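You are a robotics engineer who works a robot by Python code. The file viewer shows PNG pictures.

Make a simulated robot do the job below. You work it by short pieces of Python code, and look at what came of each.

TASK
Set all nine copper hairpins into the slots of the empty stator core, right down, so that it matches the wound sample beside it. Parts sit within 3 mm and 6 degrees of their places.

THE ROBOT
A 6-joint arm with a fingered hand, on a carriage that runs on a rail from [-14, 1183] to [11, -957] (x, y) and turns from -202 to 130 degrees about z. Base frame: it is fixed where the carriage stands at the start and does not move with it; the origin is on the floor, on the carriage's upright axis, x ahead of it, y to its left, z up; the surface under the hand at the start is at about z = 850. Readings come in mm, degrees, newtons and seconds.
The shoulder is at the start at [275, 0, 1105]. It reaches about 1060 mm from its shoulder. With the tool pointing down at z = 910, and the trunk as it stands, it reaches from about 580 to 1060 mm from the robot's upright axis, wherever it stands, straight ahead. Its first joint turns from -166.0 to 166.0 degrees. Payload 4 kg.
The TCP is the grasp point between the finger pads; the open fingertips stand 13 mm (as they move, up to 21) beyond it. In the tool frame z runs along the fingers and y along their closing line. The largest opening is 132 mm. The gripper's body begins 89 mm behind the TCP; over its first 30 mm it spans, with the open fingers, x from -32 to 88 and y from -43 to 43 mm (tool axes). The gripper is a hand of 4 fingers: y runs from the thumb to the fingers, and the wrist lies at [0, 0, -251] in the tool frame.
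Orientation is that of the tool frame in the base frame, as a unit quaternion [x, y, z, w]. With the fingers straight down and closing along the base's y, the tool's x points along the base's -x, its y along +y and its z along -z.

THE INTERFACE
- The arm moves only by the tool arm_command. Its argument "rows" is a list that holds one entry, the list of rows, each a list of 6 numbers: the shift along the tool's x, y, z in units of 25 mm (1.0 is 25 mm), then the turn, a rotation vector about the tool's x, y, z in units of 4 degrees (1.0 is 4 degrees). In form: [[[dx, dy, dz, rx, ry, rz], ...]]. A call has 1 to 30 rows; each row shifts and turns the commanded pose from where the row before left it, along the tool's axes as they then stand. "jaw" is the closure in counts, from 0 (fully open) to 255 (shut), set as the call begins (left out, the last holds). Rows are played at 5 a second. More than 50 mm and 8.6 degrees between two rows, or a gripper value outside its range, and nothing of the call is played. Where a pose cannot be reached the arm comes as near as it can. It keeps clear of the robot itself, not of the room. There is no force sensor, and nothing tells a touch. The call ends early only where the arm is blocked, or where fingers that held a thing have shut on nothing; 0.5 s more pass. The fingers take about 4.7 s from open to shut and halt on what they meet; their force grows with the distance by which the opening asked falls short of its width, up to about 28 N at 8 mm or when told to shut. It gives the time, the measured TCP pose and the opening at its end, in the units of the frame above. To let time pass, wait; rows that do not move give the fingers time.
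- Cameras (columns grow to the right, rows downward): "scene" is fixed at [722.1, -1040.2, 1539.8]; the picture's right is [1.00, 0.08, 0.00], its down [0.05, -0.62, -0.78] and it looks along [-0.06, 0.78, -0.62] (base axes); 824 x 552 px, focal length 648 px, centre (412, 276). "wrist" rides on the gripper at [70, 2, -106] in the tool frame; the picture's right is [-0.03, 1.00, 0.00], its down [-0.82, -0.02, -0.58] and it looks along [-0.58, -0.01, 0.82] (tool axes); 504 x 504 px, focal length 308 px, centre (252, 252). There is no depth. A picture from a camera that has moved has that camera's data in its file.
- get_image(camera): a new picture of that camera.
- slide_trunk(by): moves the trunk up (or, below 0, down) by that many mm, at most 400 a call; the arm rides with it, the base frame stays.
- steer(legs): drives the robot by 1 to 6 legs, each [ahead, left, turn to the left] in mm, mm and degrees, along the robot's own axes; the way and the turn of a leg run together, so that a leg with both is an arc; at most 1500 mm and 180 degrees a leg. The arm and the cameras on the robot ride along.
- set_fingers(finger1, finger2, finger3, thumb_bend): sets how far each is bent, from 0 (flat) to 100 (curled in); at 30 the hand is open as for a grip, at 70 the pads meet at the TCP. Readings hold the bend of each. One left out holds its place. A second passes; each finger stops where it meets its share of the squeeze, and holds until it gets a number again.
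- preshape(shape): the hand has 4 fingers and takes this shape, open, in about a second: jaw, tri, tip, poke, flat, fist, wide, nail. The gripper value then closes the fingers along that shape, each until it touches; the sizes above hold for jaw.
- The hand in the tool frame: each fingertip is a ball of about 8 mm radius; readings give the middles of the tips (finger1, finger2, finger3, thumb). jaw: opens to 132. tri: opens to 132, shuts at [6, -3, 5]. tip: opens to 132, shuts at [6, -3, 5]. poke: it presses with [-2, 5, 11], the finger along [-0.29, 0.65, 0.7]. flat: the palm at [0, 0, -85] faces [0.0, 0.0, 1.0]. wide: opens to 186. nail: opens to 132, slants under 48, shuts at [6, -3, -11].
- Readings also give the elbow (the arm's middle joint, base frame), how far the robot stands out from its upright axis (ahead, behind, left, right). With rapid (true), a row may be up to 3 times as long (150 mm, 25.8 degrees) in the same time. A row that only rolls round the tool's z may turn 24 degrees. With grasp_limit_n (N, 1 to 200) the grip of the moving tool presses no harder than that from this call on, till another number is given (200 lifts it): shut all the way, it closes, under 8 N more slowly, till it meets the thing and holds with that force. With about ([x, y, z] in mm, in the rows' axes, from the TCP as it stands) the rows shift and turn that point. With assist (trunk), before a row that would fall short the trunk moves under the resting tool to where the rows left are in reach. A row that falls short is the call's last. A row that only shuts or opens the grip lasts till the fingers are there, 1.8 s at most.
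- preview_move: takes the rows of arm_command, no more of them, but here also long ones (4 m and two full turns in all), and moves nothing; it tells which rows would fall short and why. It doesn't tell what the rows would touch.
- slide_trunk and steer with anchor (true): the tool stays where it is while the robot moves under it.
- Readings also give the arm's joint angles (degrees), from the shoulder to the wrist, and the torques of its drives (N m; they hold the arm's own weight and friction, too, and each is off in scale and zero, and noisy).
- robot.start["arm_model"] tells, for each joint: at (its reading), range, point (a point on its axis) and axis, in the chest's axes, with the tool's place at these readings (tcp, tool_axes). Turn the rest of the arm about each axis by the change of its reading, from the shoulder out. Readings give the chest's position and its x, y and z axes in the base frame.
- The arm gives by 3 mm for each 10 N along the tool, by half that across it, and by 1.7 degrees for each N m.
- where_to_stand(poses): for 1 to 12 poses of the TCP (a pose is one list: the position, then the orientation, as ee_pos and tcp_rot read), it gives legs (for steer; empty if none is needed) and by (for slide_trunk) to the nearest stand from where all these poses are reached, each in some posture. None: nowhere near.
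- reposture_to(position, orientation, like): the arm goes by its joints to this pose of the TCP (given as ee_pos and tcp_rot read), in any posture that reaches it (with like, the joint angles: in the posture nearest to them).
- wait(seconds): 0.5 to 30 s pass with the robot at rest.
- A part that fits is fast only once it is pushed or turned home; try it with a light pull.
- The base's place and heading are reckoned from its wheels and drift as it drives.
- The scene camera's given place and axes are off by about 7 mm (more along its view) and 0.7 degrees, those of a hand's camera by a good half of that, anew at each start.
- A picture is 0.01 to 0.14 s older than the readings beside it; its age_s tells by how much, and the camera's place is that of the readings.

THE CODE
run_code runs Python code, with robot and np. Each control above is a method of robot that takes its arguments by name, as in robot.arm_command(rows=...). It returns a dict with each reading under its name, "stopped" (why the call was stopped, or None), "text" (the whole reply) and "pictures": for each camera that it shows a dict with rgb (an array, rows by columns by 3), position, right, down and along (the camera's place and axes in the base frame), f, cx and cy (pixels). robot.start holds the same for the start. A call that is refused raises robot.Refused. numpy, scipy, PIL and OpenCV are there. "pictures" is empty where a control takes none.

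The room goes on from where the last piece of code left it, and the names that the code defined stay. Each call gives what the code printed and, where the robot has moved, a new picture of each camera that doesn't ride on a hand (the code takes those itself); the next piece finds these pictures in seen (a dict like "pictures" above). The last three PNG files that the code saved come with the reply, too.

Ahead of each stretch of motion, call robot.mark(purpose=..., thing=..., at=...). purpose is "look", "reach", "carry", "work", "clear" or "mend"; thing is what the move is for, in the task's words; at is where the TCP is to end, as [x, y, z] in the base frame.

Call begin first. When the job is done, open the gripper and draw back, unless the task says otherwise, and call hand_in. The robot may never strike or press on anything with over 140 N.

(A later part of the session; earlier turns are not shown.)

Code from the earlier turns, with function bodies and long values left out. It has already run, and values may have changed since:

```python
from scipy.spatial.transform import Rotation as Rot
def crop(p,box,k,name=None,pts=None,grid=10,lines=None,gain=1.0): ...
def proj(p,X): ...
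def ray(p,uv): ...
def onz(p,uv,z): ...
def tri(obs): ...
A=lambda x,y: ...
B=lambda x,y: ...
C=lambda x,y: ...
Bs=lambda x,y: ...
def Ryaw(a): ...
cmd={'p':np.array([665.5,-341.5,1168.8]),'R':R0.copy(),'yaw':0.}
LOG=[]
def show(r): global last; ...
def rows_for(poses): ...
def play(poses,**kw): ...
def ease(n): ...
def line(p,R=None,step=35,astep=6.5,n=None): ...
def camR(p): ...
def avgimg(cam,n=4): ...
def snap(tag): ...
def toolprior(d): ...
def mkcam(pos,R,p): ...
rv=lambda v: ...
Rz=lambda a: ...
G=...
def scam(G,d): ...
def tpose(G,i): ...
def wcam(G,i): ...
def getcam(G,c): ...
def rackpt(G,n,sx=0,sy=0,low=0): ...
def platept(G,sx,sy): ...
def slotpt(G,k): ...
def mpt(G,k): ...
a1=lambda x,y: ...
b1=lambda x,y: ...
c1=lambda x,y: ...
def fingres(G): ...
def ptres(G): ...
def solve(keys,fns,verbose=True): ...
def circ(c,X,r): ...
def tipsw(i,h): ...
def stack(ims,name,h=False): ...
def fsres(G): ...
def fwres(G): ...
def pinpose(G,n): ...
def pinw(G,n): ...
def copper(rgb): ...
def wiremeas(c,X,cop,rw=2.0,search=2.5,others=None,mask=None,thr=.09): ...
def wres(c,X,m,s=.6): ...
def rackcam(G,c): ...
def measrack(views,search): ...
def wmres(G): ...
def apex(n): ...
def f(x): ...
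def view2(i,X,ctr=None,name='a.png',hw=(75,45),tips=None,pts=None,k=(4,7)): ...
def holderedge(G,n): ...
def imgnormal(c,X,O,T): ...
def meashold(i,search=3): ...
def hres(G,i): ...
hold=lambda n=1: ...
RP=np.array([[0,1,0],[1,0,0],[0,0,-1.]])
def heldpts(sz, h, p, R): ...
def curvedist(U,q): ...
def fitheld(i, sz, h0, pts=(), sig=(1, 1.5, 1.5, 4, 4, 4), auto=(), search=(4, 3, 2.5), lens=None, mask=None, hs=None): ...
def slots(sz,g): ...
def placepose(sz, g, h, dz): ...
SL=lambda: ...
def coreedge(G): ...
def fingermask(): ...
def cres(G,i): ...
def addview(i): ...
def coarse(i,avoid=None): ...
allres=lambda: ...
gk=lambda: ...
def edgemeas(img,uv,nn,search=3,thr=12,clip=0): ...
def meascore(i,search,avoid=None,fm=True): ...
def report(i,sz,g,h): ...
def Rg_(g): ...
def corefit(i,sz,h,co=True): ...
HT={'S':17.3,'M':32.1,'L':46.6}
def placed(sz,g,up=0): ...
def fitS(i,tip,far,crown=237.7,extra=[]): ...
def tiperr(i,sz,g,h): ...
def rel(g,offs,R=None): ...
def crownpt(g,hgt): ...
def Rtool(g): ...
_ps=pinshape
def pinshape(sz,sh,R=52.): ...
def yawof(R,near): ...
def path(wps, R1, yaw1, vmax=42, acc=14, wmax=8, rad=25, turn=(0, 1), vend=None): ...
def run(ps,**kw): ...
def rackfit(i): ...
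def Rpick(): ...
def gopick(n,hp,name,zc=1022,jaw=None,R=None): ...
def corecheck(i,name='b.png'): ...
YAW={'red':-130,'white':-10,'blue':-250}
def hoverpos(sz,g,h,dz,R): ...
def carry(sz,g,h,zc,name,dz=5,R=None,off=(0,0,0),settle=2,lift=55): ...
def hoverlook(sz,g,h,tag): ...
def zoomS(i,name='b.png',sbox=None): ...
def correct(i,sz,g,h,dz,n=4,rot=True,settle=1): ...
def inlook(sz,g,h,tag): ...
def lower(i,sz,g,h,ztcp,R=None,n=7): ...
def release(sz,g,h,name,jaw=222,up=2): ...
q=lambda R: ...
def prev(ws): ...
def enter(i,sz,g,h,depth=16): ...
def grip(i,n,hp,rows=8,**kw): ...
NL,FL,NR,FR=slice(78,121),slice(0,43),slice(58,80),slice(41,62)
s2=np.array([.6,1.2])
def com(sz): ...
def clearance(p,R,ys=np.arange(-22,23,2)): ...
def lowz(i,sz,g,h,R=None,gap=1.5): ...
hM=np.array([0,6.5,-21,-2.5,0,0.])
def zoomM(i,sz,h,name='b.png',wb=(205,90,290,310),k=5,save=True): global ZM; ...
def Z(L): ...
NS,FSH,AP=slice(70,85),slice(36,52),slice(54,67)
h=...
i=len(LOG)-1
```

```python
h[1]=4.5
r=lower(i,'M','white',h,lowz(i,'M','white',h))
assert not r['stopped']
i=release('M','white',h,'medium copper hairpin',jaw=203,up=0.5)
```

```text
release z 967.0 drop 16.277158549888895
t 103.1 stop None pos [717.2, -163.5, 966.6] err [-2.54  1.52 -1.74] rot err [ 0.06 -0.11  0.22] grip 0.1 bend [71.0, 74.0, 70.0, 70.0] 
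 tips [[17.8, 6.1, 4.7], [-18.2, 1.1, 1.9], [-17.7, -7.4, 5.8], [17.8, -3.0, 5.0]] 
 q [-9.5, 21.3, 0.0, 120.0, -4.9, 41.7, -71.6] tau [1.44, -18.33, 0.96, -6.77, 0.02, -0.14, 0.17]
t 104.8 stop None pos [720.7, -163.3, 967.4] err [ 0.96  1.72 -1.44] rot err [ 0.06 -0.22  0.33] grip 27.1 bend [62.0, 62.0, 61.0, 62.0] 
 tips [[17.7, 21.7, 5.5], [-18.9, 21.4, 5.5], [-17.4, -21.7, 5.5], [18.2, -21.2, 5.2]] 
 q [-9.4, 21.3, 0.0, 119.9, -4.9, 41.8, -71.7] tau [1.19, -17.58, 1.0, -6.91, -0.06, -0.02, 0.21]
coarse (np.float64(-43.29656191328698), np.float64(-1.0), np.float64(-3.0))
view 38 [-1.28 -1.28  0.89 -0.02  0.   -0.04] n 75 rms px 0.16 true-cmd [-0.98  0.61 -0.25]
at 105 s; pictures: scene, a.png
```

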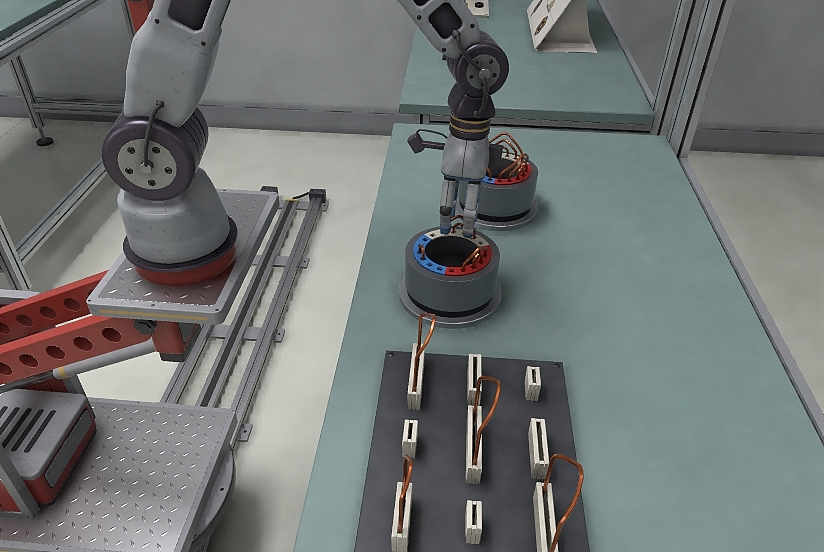

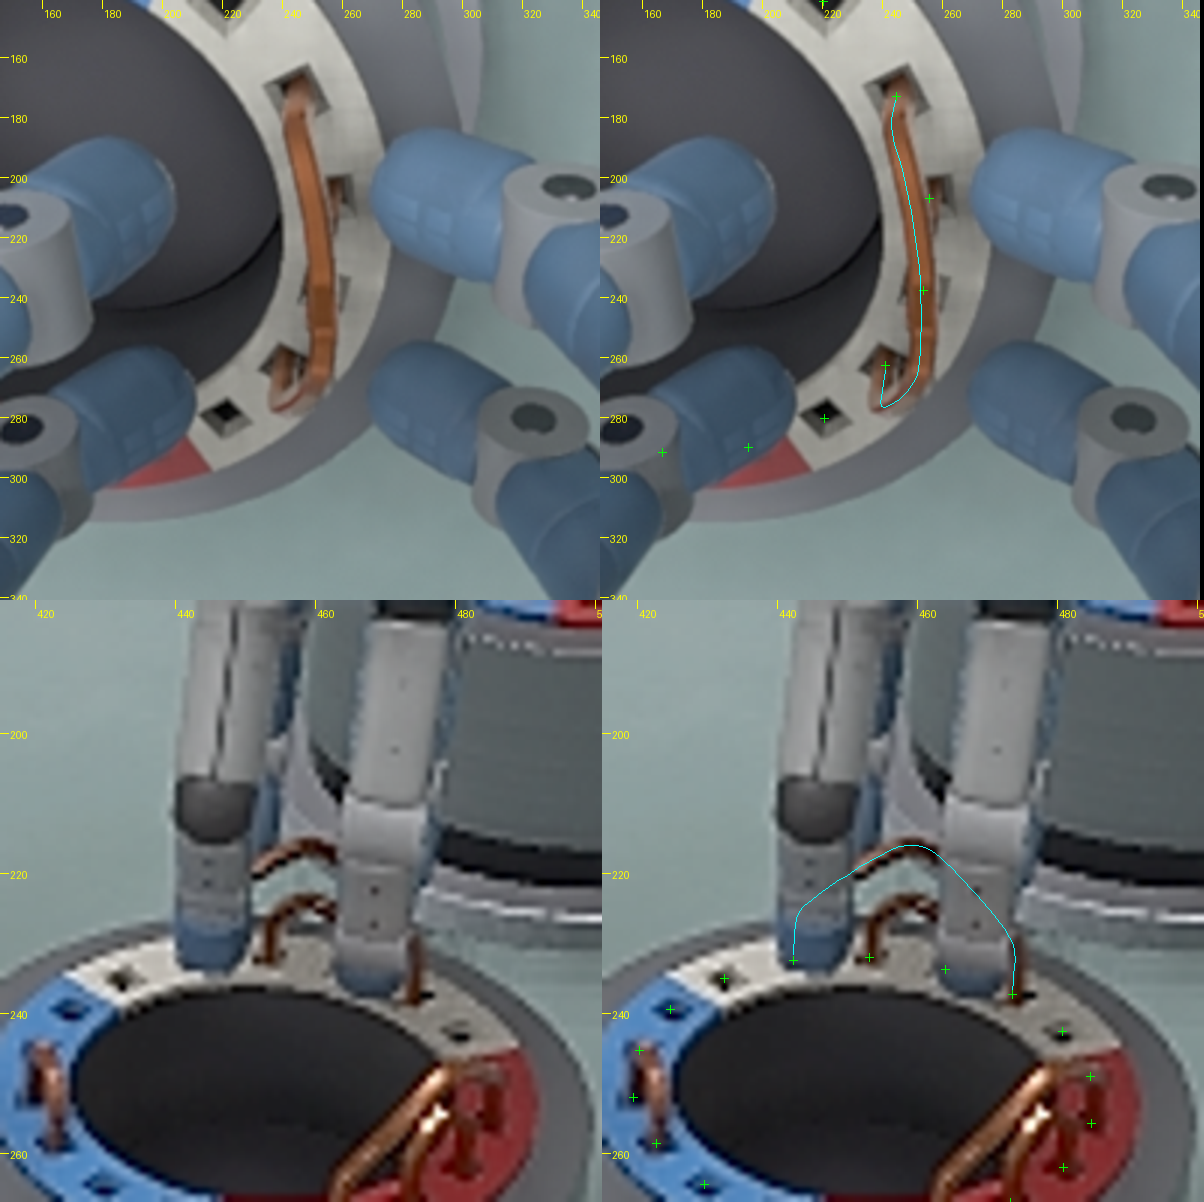

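```python
i=gopick('M3',[0,7.3,-19.3],'medium copper hairpin',zc=1022)
```

```text
18 every row is in reach
fingertips at the last pose, as now be
t 108.8 stop None pos [679.5, -636.0, 951.3] err [1.78 0.94 0.94] rot err [ 0.08 -0.08  0.21] grip 27.2 bend [62.0, 62.0, 61.0, 62.0] 
 tips [[17.7, 21.7, 5.5], [-18.9, 21.4, 5.5], [-17.4, -21.7, 5.5], [18.2, -21.2, 5.2]] 
 q [45.8, 34.7, 0.0, 98.5, 0.1, 46.7, -46.7] tau [1.41, -24.11, 0.87, -7.5, 0.04, -0.21, 0.17]
view 39 [-0.61  0.37  0.56 -0.05 -0.08 -0.05] n 47 true-cmd [0.96 1.8  1.27]
apex in tool [ -1.8    6.38 -18.01]
at 109 s; pictures: scene, a.png
```

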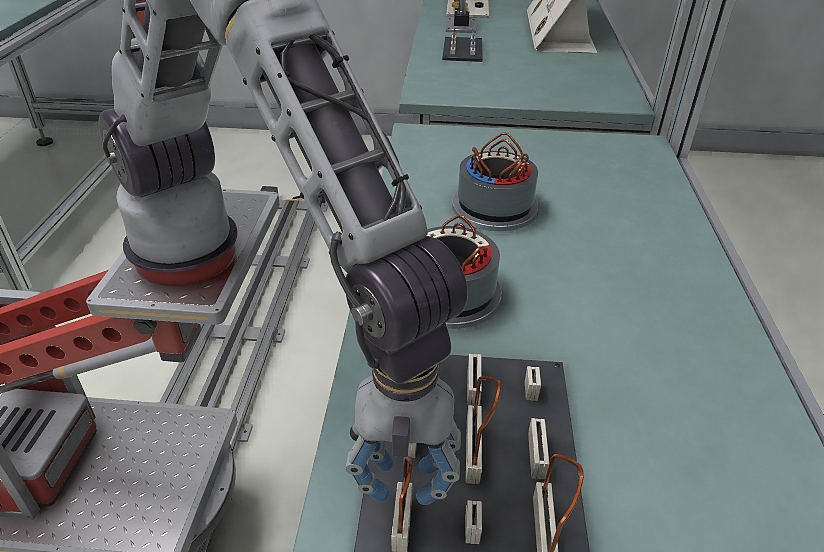

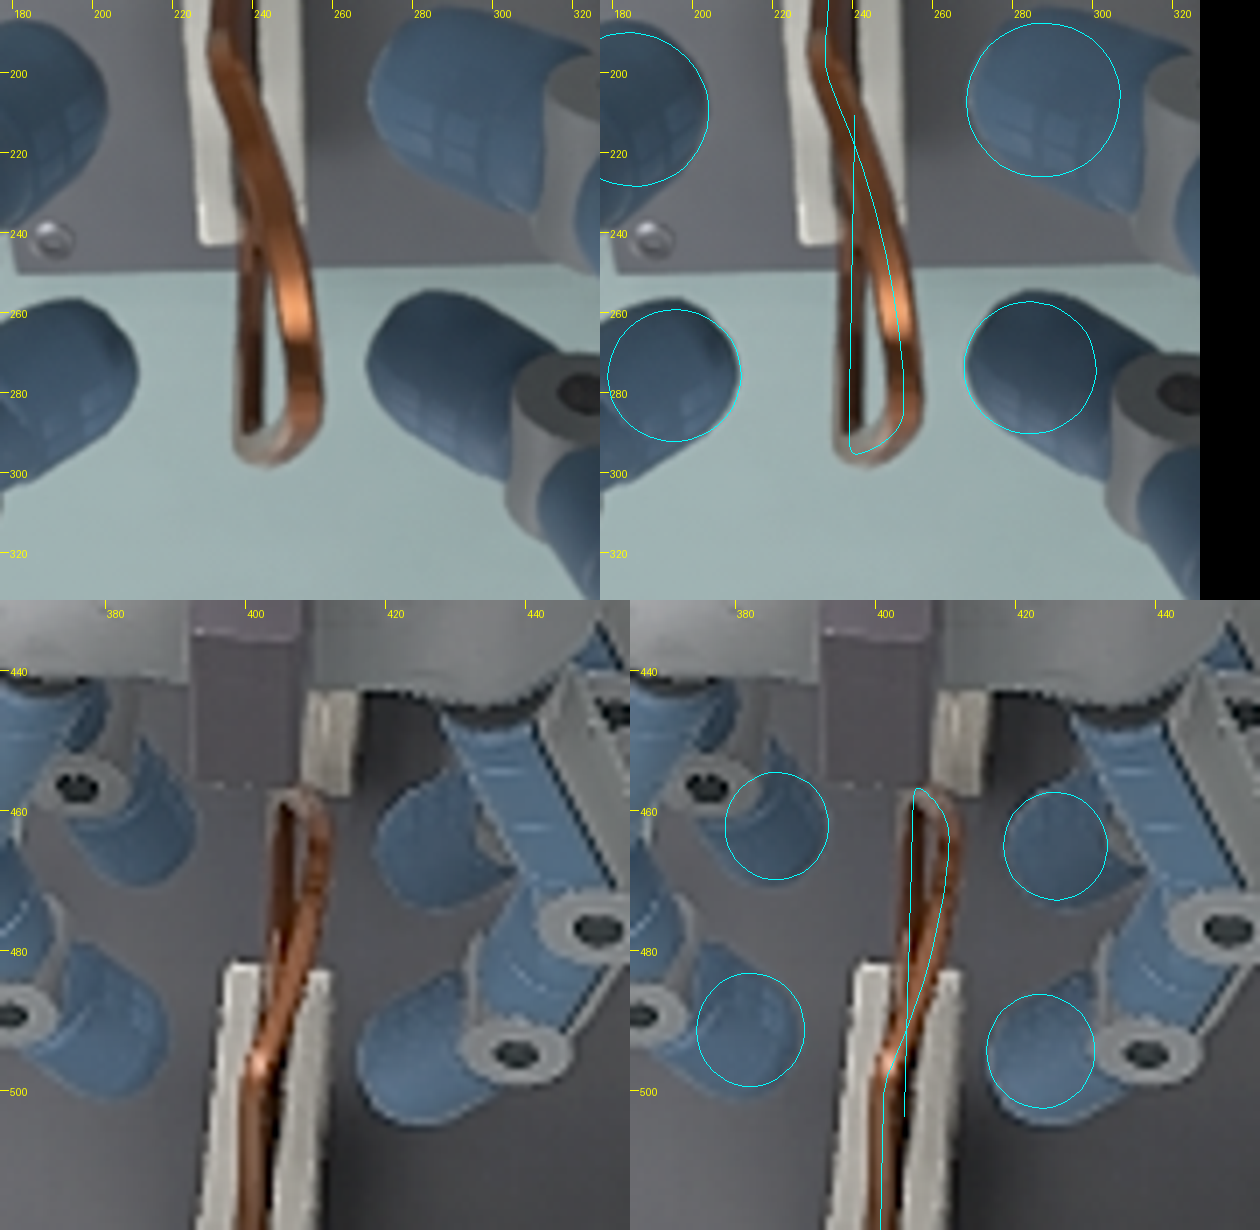

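```python
def carry(sz,g,h,zc,name,dz=5,R=None,off=(0,0,0),settle=2,lift=55):
    R=Rtool(g) if R is None else R;tg=hoverpos(sz,g,h,dz,R)-np.array(off)
    wp=[np.r_[cmd['p'][:2],zc],np.r_[tg[:2],zc],tg]
    if lift:wp=[cmd['p']+[0,0,lift]]+wp
    for f in (1,1.1,1.2,1.3,1.4):
        ps=path(wp,R,YAW[g],turn=(1 if lift else 0,len(wp)-1),vmax=34*f,acc=7*f,vend=3*f,wmax=8.3,rad=25)
        if len(ps)<=30:break
    ps+=[ps[-1]]*max(0,min(settle,30-len(ps)))
    t=robot.preview_move(rows=[rows_for(ps[1::2])])['text'];print(len(ps),t[:21]);assert t.startswith('every') and len(ps)<=30
    robot.mark(purpose='carry',thing=name,at=(crownpt(g,HT[sz]+15)-Rtool(g)@h[:3]).tolist())
    return ps
grip(i,'M3',[0,7.5,-19.5])
hM=np.array([-.6,4.5,-21.8,-4.5,0,0.])
r=run(carry('M','blue',hM,1093,'medium copper hairpin',dz=6,settle=3))
d=snap('hovBlueM');i=len(LOG)-1;corefit(i,'M',hM);report(i,'M','blue',hM);zoomM(i,'M',hM)
```

```text
t 110.6 stop None pos [677.4, -636.6, 949.3] err [0.56 1.79 0.14] rot err [ 0.08 -0.08  0.21] grip 0.2 bend [72.0, 72.0, 72.0, 71.0] 
 tips [[17.7, 5.2, 3.9], [-16.9, 3.2, 3.5], [-18.0, -4.3, 4.7], [17.6, -4.1, 4.3]] 
 q [46.0, 34.9, 0.0, 98.5, 0.1, 46.5, -46.9] tau [1.59, -23.92, 0.73, -7.7, 0.06, -0.11, 0.22]
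30 every row is in reach
t 116.9 stop None pos [675.5, -221.9, 1032.8] err [-0.56  1.57 -1.08] rot err [-0.09  0.07  0.12] grip 0.2 bend [71.0, 73.0, 70.0, 70.0] 
 tips [[17.7, 5.2, 3.9], [-18.5, 1.0, 3.4], [-18.5, -6.9, 7.3], [17.6, -4.1, 4.3]] 
 q [-0.1, 8.5, 0.0, 126.0, 0.0, 45.7, 159.2] tau [1.16, -13.64, 1.08, -7.54, 0.05, -0.22, 0.21]
coarse (np.float64(-31.52842737589768), np.float64(0.5), np.float64(-1.0))
view 40 [-0.09 -1.01  0.99  0.   -0.03  0.02] n 75 rms px 0.16 true-cmd [-0.46  0.75 -0.31]
tips-slots (radial,tang,up): [ 0.47 -0.77  5.68] [ 0.27 -0.79  5.72] rot [ 0.05 -4.63  0.23]
at 117 s; pictures: scene, b.png
```

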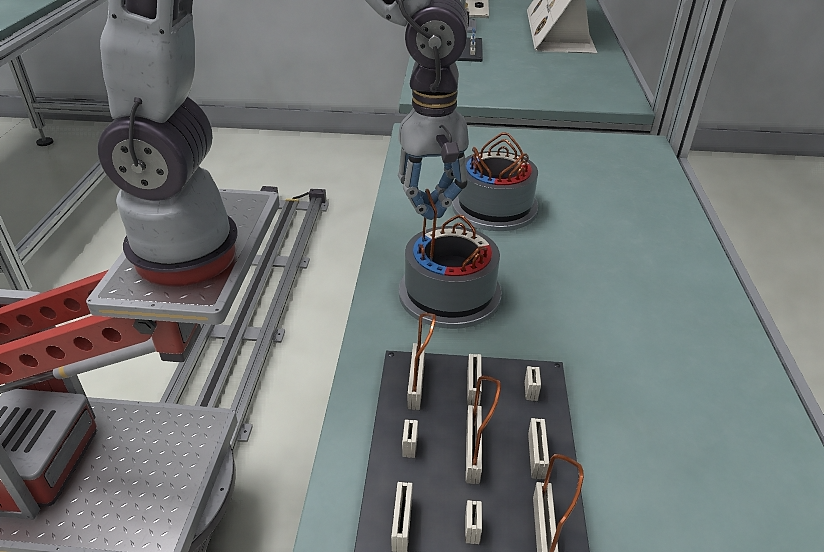

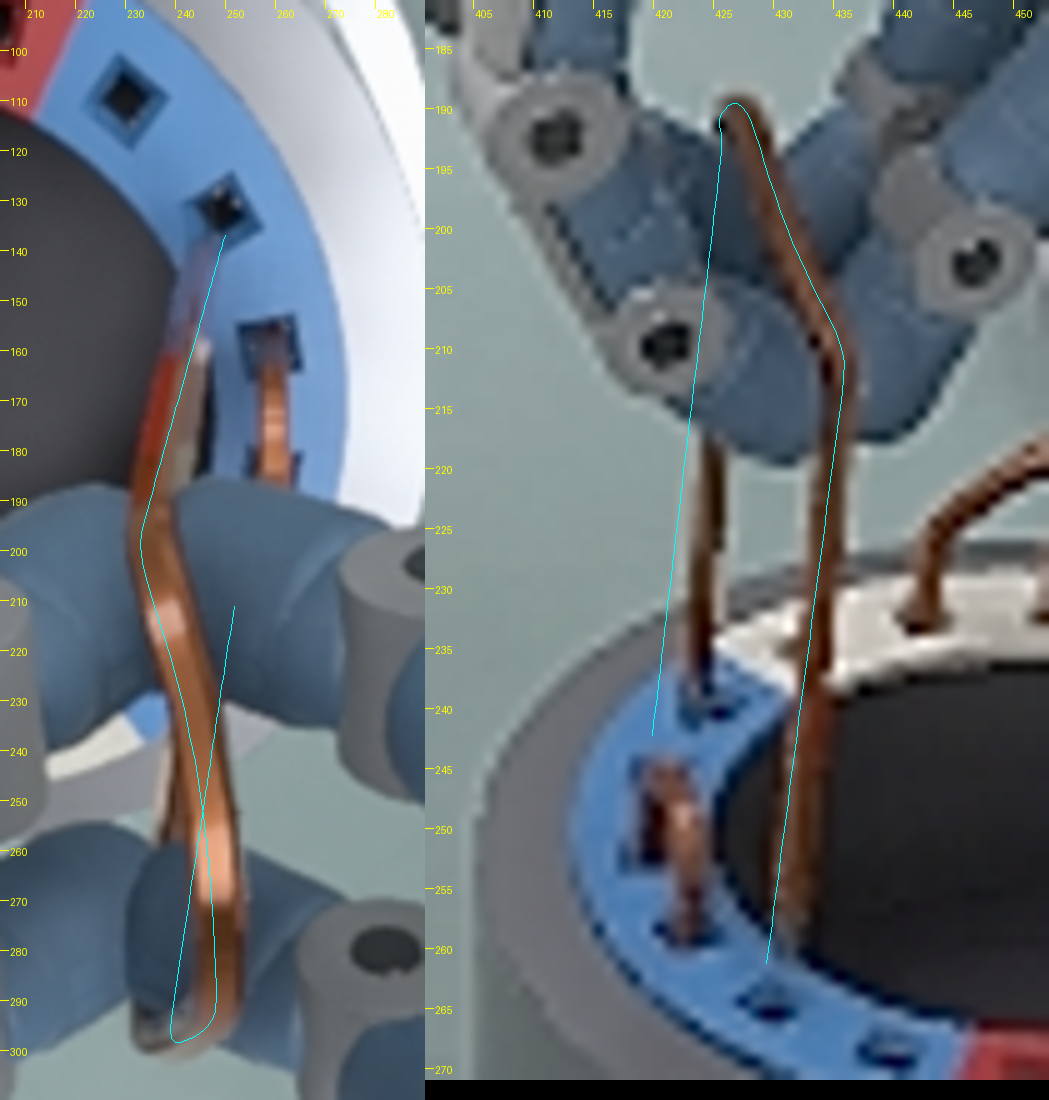

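```python
h=fitheld(i,'M',np.array([-.6,5,-21.8,-2,-1,3.]),Z([(-1,208,252),(NL,178,400),(NS,150,530),(NR,197,700),(NR,221,900),(FR,185,1043),(FSH,152,1030),(FL,175,800),(-1,787,950),(NL,828,500),(0,699,700),(FL,710,500),(NR,785,230),(AP,740,108)]),sig=(2,5,2,8,5,8))
report(i,'M','blue',h)
def correct2(i,sz,g,h,dz,n=4,settle=1,gain=1.):
    # level the chord and turn it onto the slots; keep the lean about the chord
    p0,R0_=tpose(G,i);X=heldpts(sz,h,p0,R0_);s=slots(sz,g);a=X[-1]-X[0];b=s[1]-s[0];a/=np.linalg.norm(a);b/=np.linalg.norm(b)
    R=Rot.from_rotvec(np.cross(a,b)*gain).as_matrix()@R0_;p=hoverpos(sz,g,h,dz,R)
    ps=line(cmd['p']+p-p0,R@R0_.T@cmd['R'],n=n);return play(ps+[ps[-1]]*settle)
def lookM(sz,g,h,tag,**kw):
    d=snap(tag);i=len(LOG)-1;corefit(i,sz,h);report(i,sz,g,h);zoomM(i,sz,h,**kw);return i
r=correct2(i,'M','blue',h,2.8);i=lookM('M','blue',h,'hovBlueM2')
```

```text
held [  0.36   5.   -23.08  -2.13  -1.5    3.25] +- [1.   0.16 0.89 0.22 0.61 0.33] {} res [-1.11 -0.19  0.27  0.05 -1.32 -0.03  0.49 -0.11 -0.05  0.    0.09  0.16  0.45  0.01 -0.34 -0.04 -0.59 -0.14  0.28  0.03 -1.27  0.72  0.32  0.03  0.18 -0.07
 -0.54  0.27]
tips-slots (radial,tang,up): [-5.11 -2.36  7.66] [-2.34 -2.47  6.4 ] rot [-1.45 -2.27 -3.03]
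t 118.1 stop None pos [672.3, -222.6, 1026.3] err [-0.39  2.36 -3.38] rot err [-0.01  0.   -0.2 ] grip 0.2 bend [71.0, 73.0, 70.0, 70.0] 
 tips [[17.7, 5.2, 3.9], [-18.5, 1.0, 3.4], [-18.5, -6.9, 7.3], [17.6, -4.1, 4.3]] 
 q [-0.8, 8.2, 0.0, 127.2, -2.0, 44.1, 158.6] tau [2.07, -13.88, 1.01, -7.29, 0.07, -0.31, 0.17]
coarse (np.float64(-29.911702913266286), np.float64(0.5), np.float64(0.0))
view 41 [ 0.1  -1.24  1.11  0.   -0.02  0.04] n 75 rms px 0.15 true-cmd [-0.41  0.86 -1.12]
tips-slots (radial,tang,up): [-0.36 -0.1   2.  ] [ 0.01 -0.13  1.99] rot [-0.01 -2.2  -0.4 ]
at 118 s; pictures: scene, b.png
```

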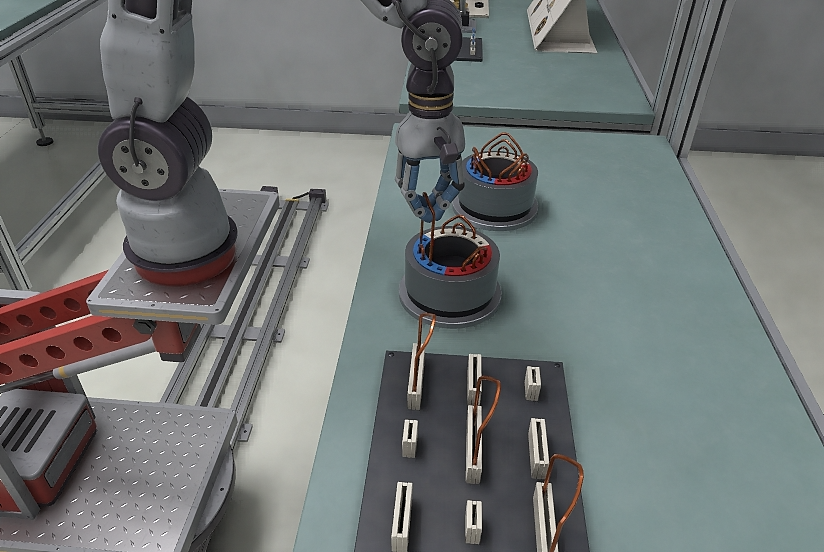

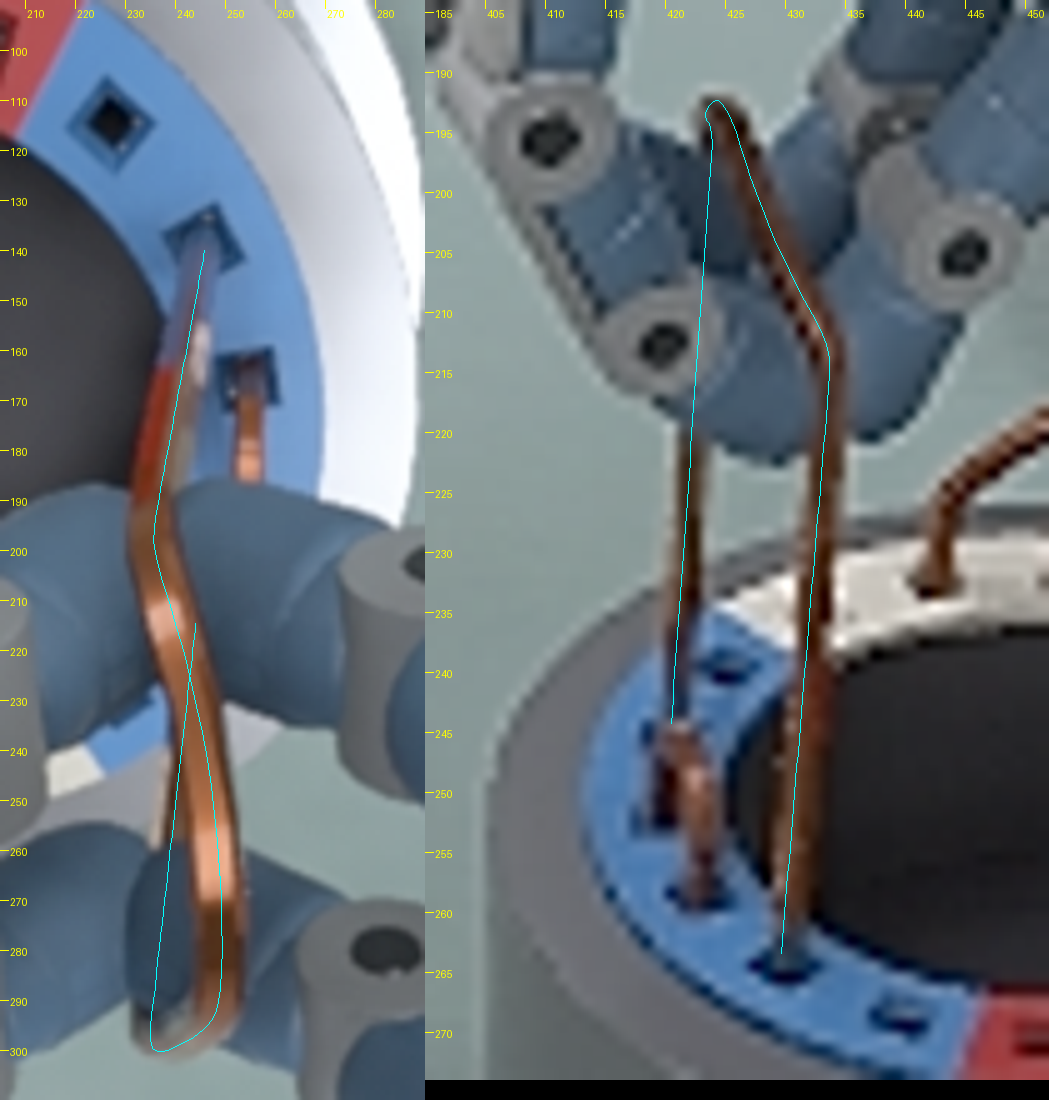

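```python
r=enter(i,'M','blue',h);i=lookM('M','blue',h,'inBlueM')
```

```text
t 119.8 stop None pos [667.7, -224.3, 1010.1] err [-0.94  2.32 -1.58] rot err [-0.01  0.   -0.2 ] grip 0.2 bend [71.0, 73.0, 70.0, 70.0] 
 tips [[17.7, 5.2, 3.9], [-18.5, 1.0, 3.4], [-18.5, -6.9, 7.3], [17.6, -4.1, 4.3]] 
 q [-0.7, 9.5, 0.0, 129.1, -2.1, 40.9, 158.7] tau [1.52, -13.77, 1.07, -7.05, 0.01, -0.15, 0.18]
coarse (np.float64(-28.237128348225983), np.float64(0.5), np.float64(0.5))
view 42 [ 0.03 -0.99  1.23  0.01 -0.03  0.03] n 76 rms px 0.16 true-cmd [-0.38  2.06 -0.52]
tips-slots (radial,tang,up): [  3.5   -1.04 -15.42] [  3.87  -1.06 -15.4 ] rot [ 0.02 -2.16 -0.4 ]
at 120 s; pictures: scene, b.png
```

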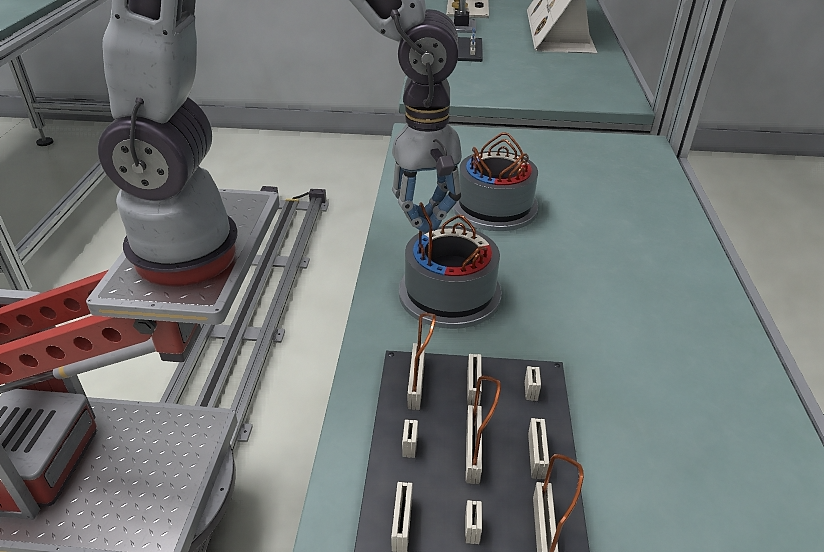

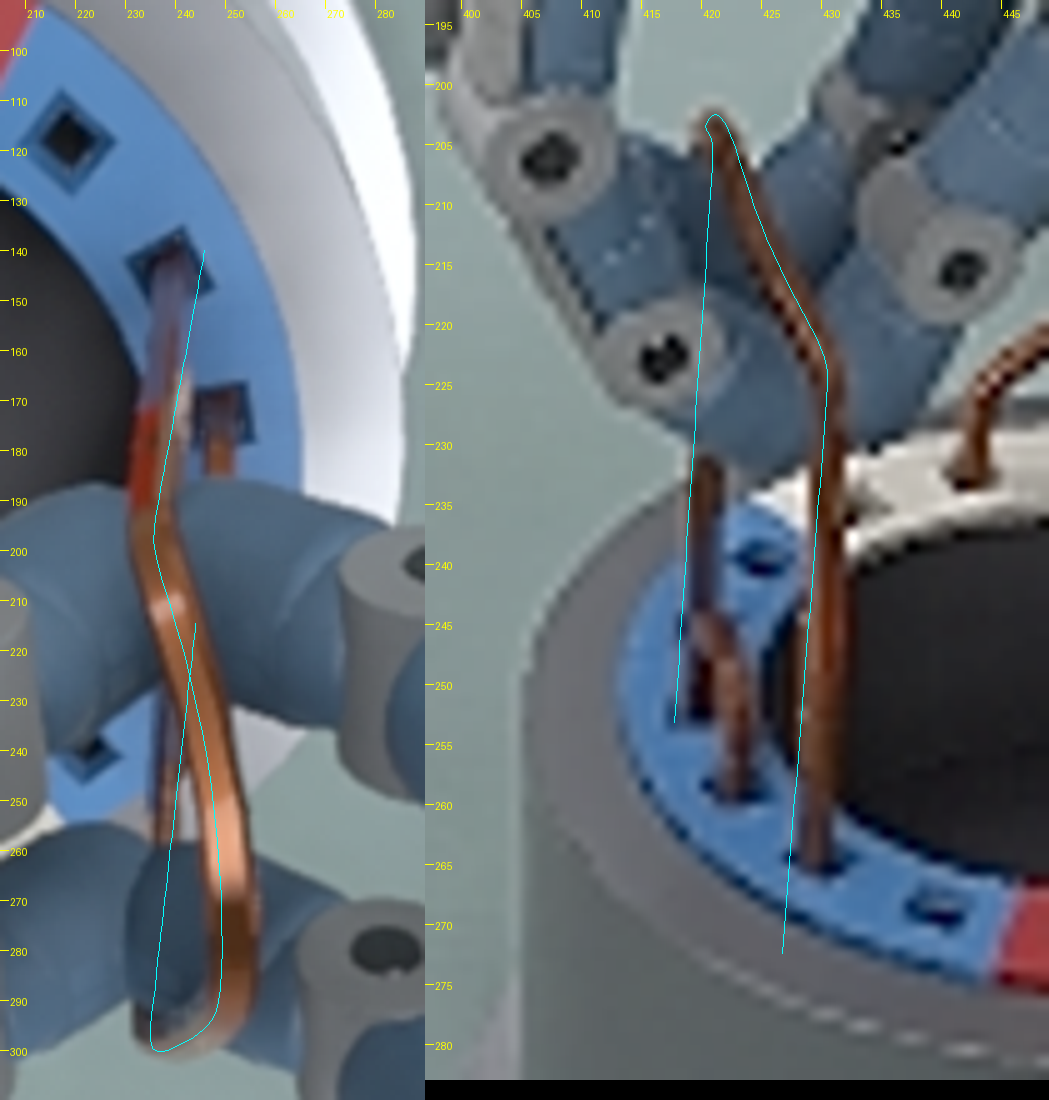

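```python
h[1]=5.8
r=lower(i,'M','blue',h,lowz(i,'M','blue',h))
assert not r['stopped']
i=release('M','blue',h,'medium copper hairpin',jaw=203,up=0.5)
# statics of the large pin hanging on four capsules
XL=_ps('L',G['shL']);XLd=np.stack([np.interp(np.linspace(0,120,1201),np.arange(121),XL[:,j]) for j in range(3)],1)[350:851]-XL[60];cL=com('L')-XL[60]
def hangz(y,tilt,yb=4.5,Rr=10.5,ang=35,x=0,pitch=0):
    Q=rv([tilt,pitch,0])@RP;W=XLd@Q.T+[x,y,0];best=1e9
    for sx in(-18,18):
        for sy in(-1,1):
            t=np.linspace(0,18,19)[:,None];C_=np.array([sx,sy*yb,4])+t*np.array([0,sy*np.cos(np.radians(ang)),-np.sin(np.radians(ang))])
            d2=((W[:,None,:2]-C_[None,:,:2])**2).sum(-1);ok=d2<Rr**2
            if ok.any():best=min(best,(C_[None,:,2]-np.sqrt(np.clip(Rr**2-d2,0,None))-W[:,None,2])[ok].min())
    return best,best+(Q@cL)[2]
for tilt in range(4,-25,-4):
    o=max((hangz(y,tilt)[1],y,hangz(y,tilt)[0]) for y in np.arange(-3,9,.25));print(tilt,np.round(o,2))
for x in (0,1,2,4,6):
    o=max((hangz(y,-16,x=x,pitch=pp)[1],y,pp) for y in np.arange(-1,3,.5) for pp in np.arange(-12,12,.5));print('x',x,np.round(o,2))
```

```text
release z 965.0 drop 15.852891226093789
t 121.7 stop None pos [669.0, -224.8, 962.5] err [-0.35  2.7  -3.02] rot err [ 0.05  0.1  -0.14] grip 0.2 bend [71.0, 73.0, 70.0, 70.0] 
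 tips [[17.7, 5.2, 3.9], [-18.5, 1.0, 3.4], [-18.5, -6.9, 7.3], [17.6, -4.1, 4.3]] 
 q [-0.4, 14.8, 0.0, 131.4, -2.4, 33.3, 158.9] tau [1.4, -14.82, 0.93, -6.07, -0.07, -0.26, 0.22]
t 123.4 stop None pos [668.9, -224.9, 962.6] err [-0.45  2.6  -3.42] rot err [-0.17 -0.03 -0.2 ] grip 27.0 bend [62.0, 62.0, 62.0, 62.0] 
 tips [[18.1, 20.8, 4.5], [-18.3, 20.4, 4.9], [-17.8, -20.9, 5.1], [18.4, -21.0, 5.0]] 
 q [-0.4, 14.8, 0.0, 131.4, -2.5, 33.3, 159.0] tau [1.63, -14.78, 1.11, -6.65, 0.04, -0.2, 0.18]
coarse (np.float64(-24.03110102810378), np.float64(1.0), np.float64(0.5))
view 43 [ 1.07 -0.65  0.18  0.01  0.04 -0.26] n 48 rms px 0.68 true-cmd [ 0.14  2.02 -2.67]
4 [ 33.8    6.75 -19.61]
0 [ 34.55   5.75 -19.98]
-4 [ 35.15   4.75 -20.22]
-8 [ 35.47   3.75 -20.47]
-12 [ 35.64   2.5  -20.61]
-16 [ 35.54   1.25 -20.73]
-20 [ 35.26   0.   -20.76]
-24 [ 34.79  -1.25 -20.71]
x 0 [35.47  1.5   0.  ]
x 1 [35.31  1.   -1.5 ]
x 2 [35.26  1.5  -2.5 ]
x 4 [35.03  2.   -5.  ]
x 6 [34.75  2.5  -7.5 ]
at 123 s; pictures: scene, a.png
```

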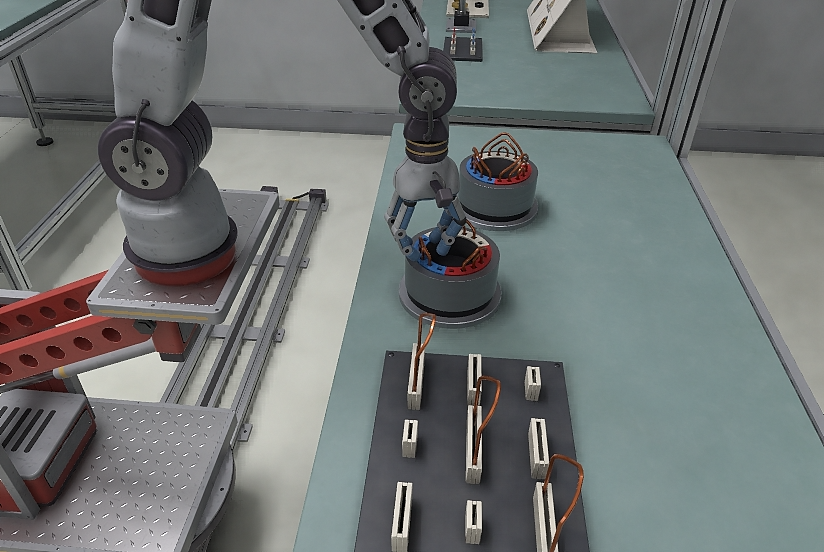

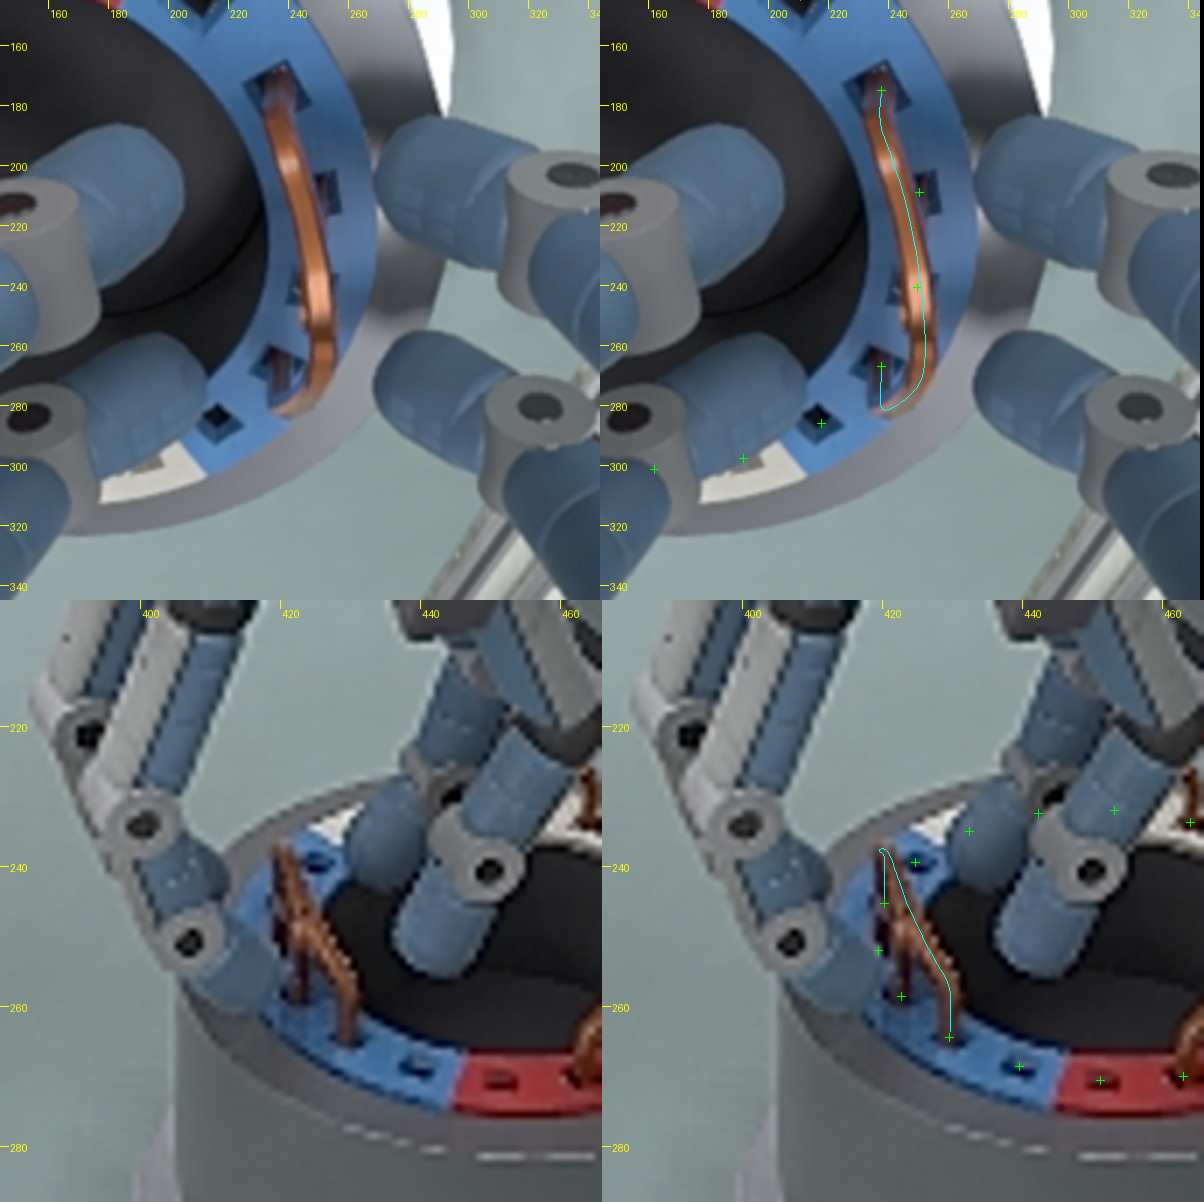

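```python
cmd['p']=cmd['p']+[0,1,-.5]
hpL=[0,5.5,-22.5]
i=gopick('L1',hpL,'large copper hairpin',zc=1018)
corecheck(i)
```

```text
25 every row is in reach
fingertips at the last pose, as now be
t 128.8 stop None pos [689.4, -421.4, 961.2] err [-0.38 -0.5  -0.87] rot err [-0.08 -0.08 -0.12] grip 27.0 bend [62.0, 62.0, 62.0, 62.0] 
 tips [[18.1, 20.8, 4.5], [-18.3, 20.4, 4.9], [-17.8, -20.9, 5.1], [18.4, -21.0, 5.0]] 
 q [25.7, 21.7, 0.0, 120.4, -0.1, 37.8, -26.2] tau [1.74, -17.59, 1.03, -6.74, 0.06, -0.18, 0.21]
view 44 [-0.22  0.23 -0.11  0.01  0.03  0.07] n 114 true-cmd [-0.65  0.22 -0.57]
apex in tool [ -0.26   6.18 -23.06]
at 129 s; pictures: scene, a.png, b.png
```

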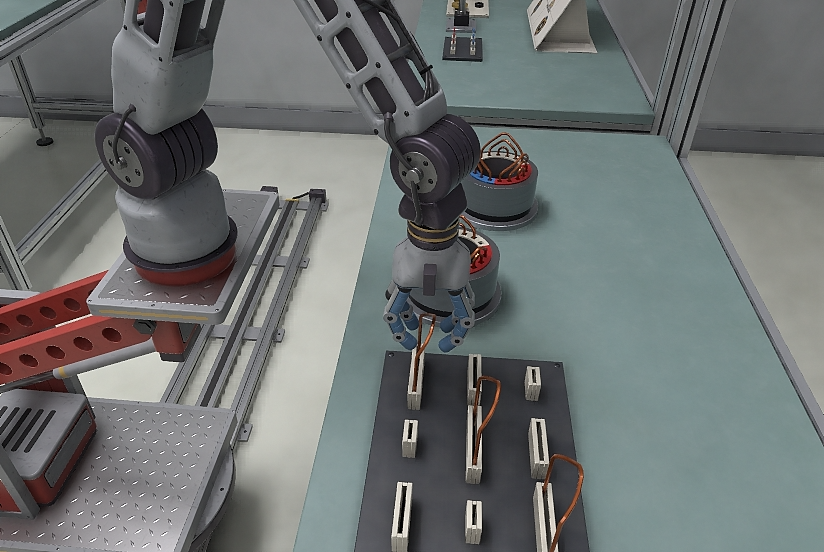

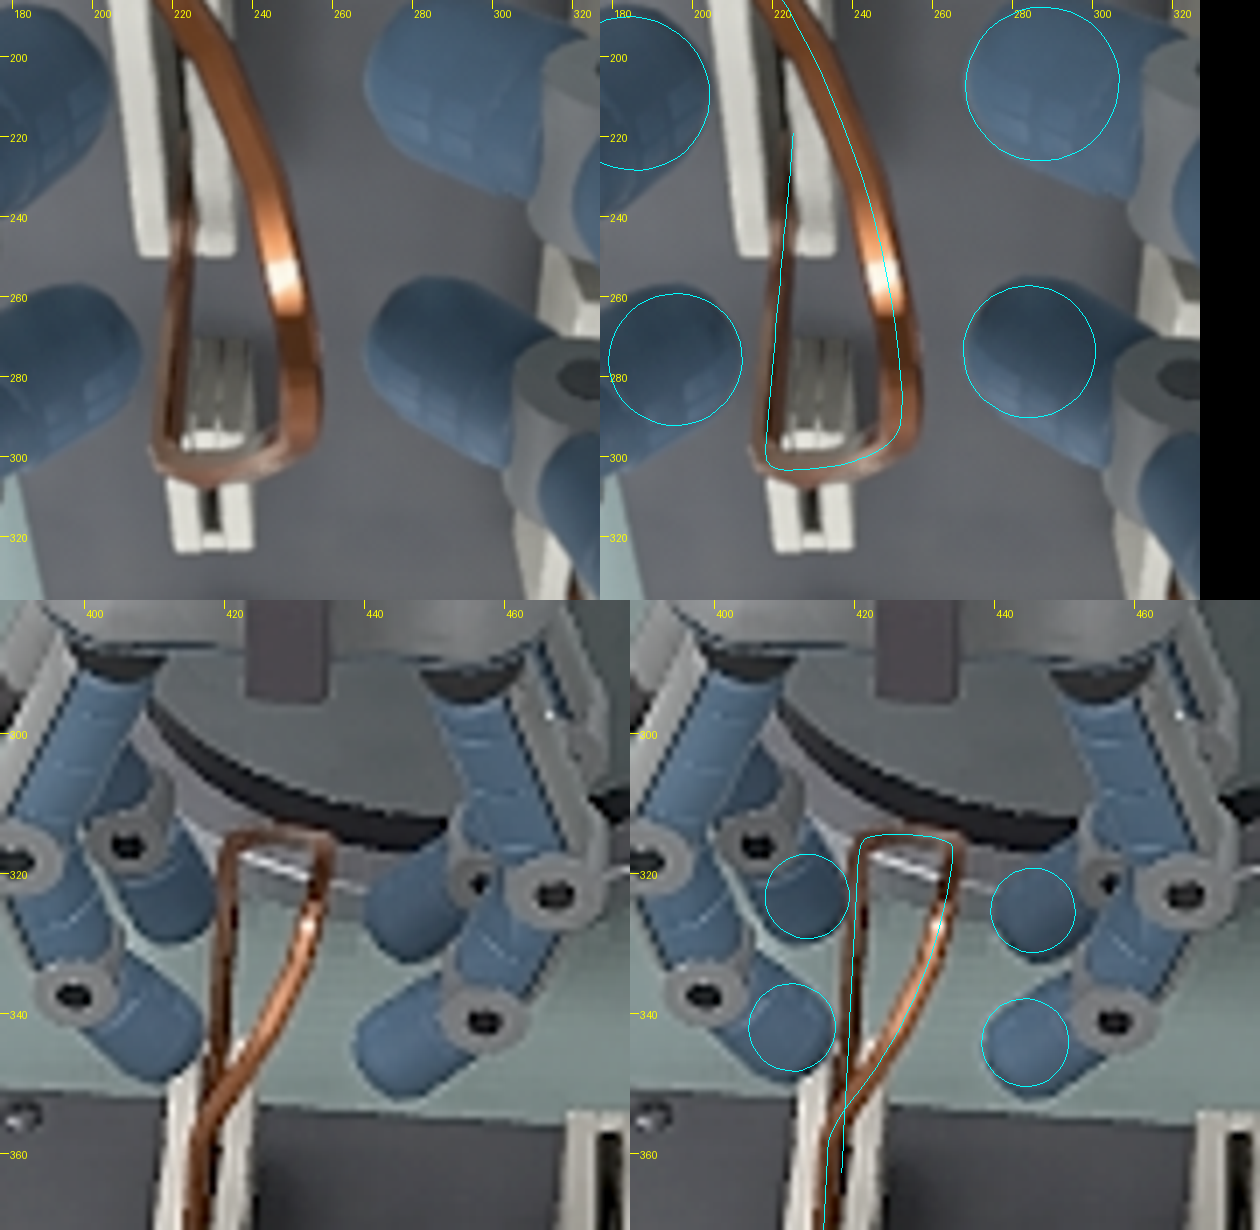

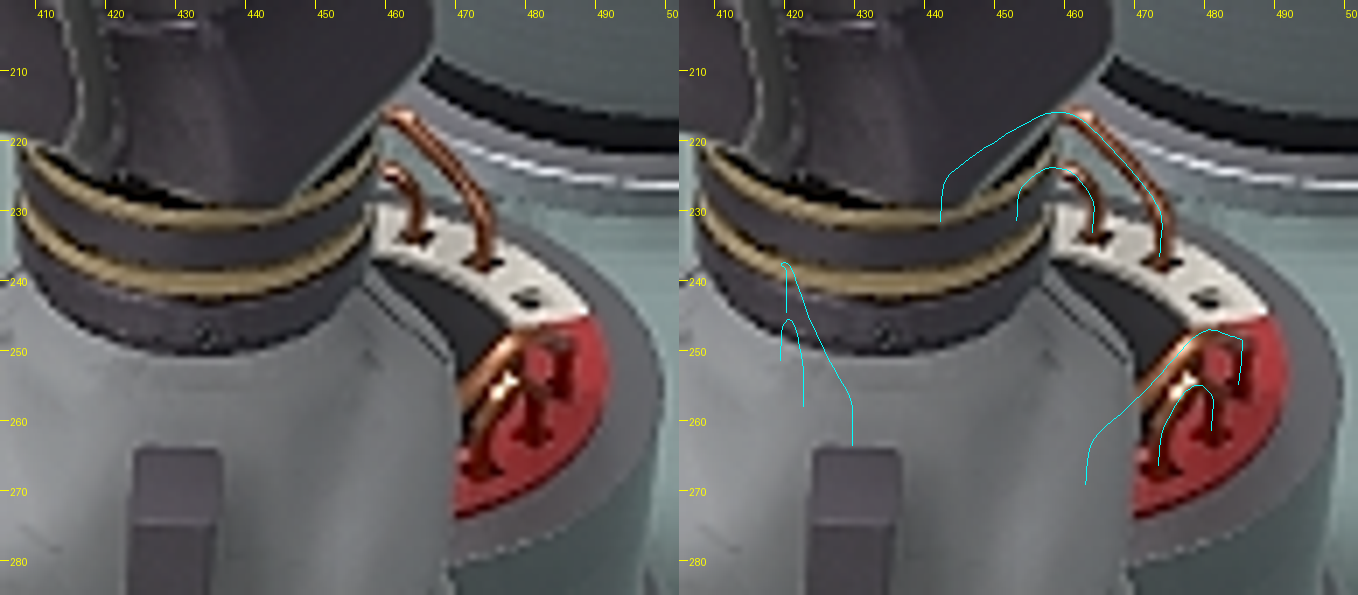

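```python
grip(i,'L1',hpL,grasp_limit_n=10)
robot.mark(purpose='carry',thing='large copper hairpin',at=(crownpt('red',61)-Rtool('red')@[0,5.7,-20]).tolist())
p0=cmd['p'].copy()
r=play([(p0+[0,0,z],cmd['R'].copy()) for z in(2,6,12,19,26,32,38,45,55,68,84,100,114,125,132,135,135)])
hL=np.array([0,2.4,-19.5,-12.5,0,0])
d=snap('liftL1');i=len(LOG)-1;rackfit(i);WBL=(195,70,285,315);zoomM(i,'L',hL,wb=WBL,k=4)
```

```text
t 131.5 stop None pos [689.8, -421.1, 961.1] err [-0.53  0.   -1.41] rot err [-0.08 -0.08 -0.12] grip 0.2 bend [70.0, 71.0, 71.0, 70.0] 
 tips [[18.5, 7.7, 5.1], [-18.0, 6.3, 5.0], [-17.8, -6.3, 4.8], [17.9, -5.1, 4.6]] 
 q [25.6, 21.8, 0.0, 120.3, -0.1, 37.8, -26.1] tau [1.42, -18.07, 0.79, -6.86, 0.1, -0.13, 0.18]
t 135.0 stop None pos [691.0, -420.7, 1096.1] err [ 0.67  0.4  -1.41] rot err [-0.08 -0.08 -0.12] grip 0.2 bend [70.0, 72.0, 73.0, 70.0] 
 tips [[17.9, 6.8, 6.6], [-18.3, 3.7, 4.5], [-18.4, -1.9, 2.3], [19.6, -5.4, 4.8]] 
 q [25.6, 10.7, 0.0, 111.5, 0.0, 57.6, -26.1] tau [1.68, -15.1, 1.03, -8.93, 0.12, -0.08, 0.19]
view 45 [-0.05 -0.    0.   -0.   -0.01 -0.  ] n 82 true-cmd [-0.09  0.5  -0.91]
at 135 s; pictures: scene, b.png
```

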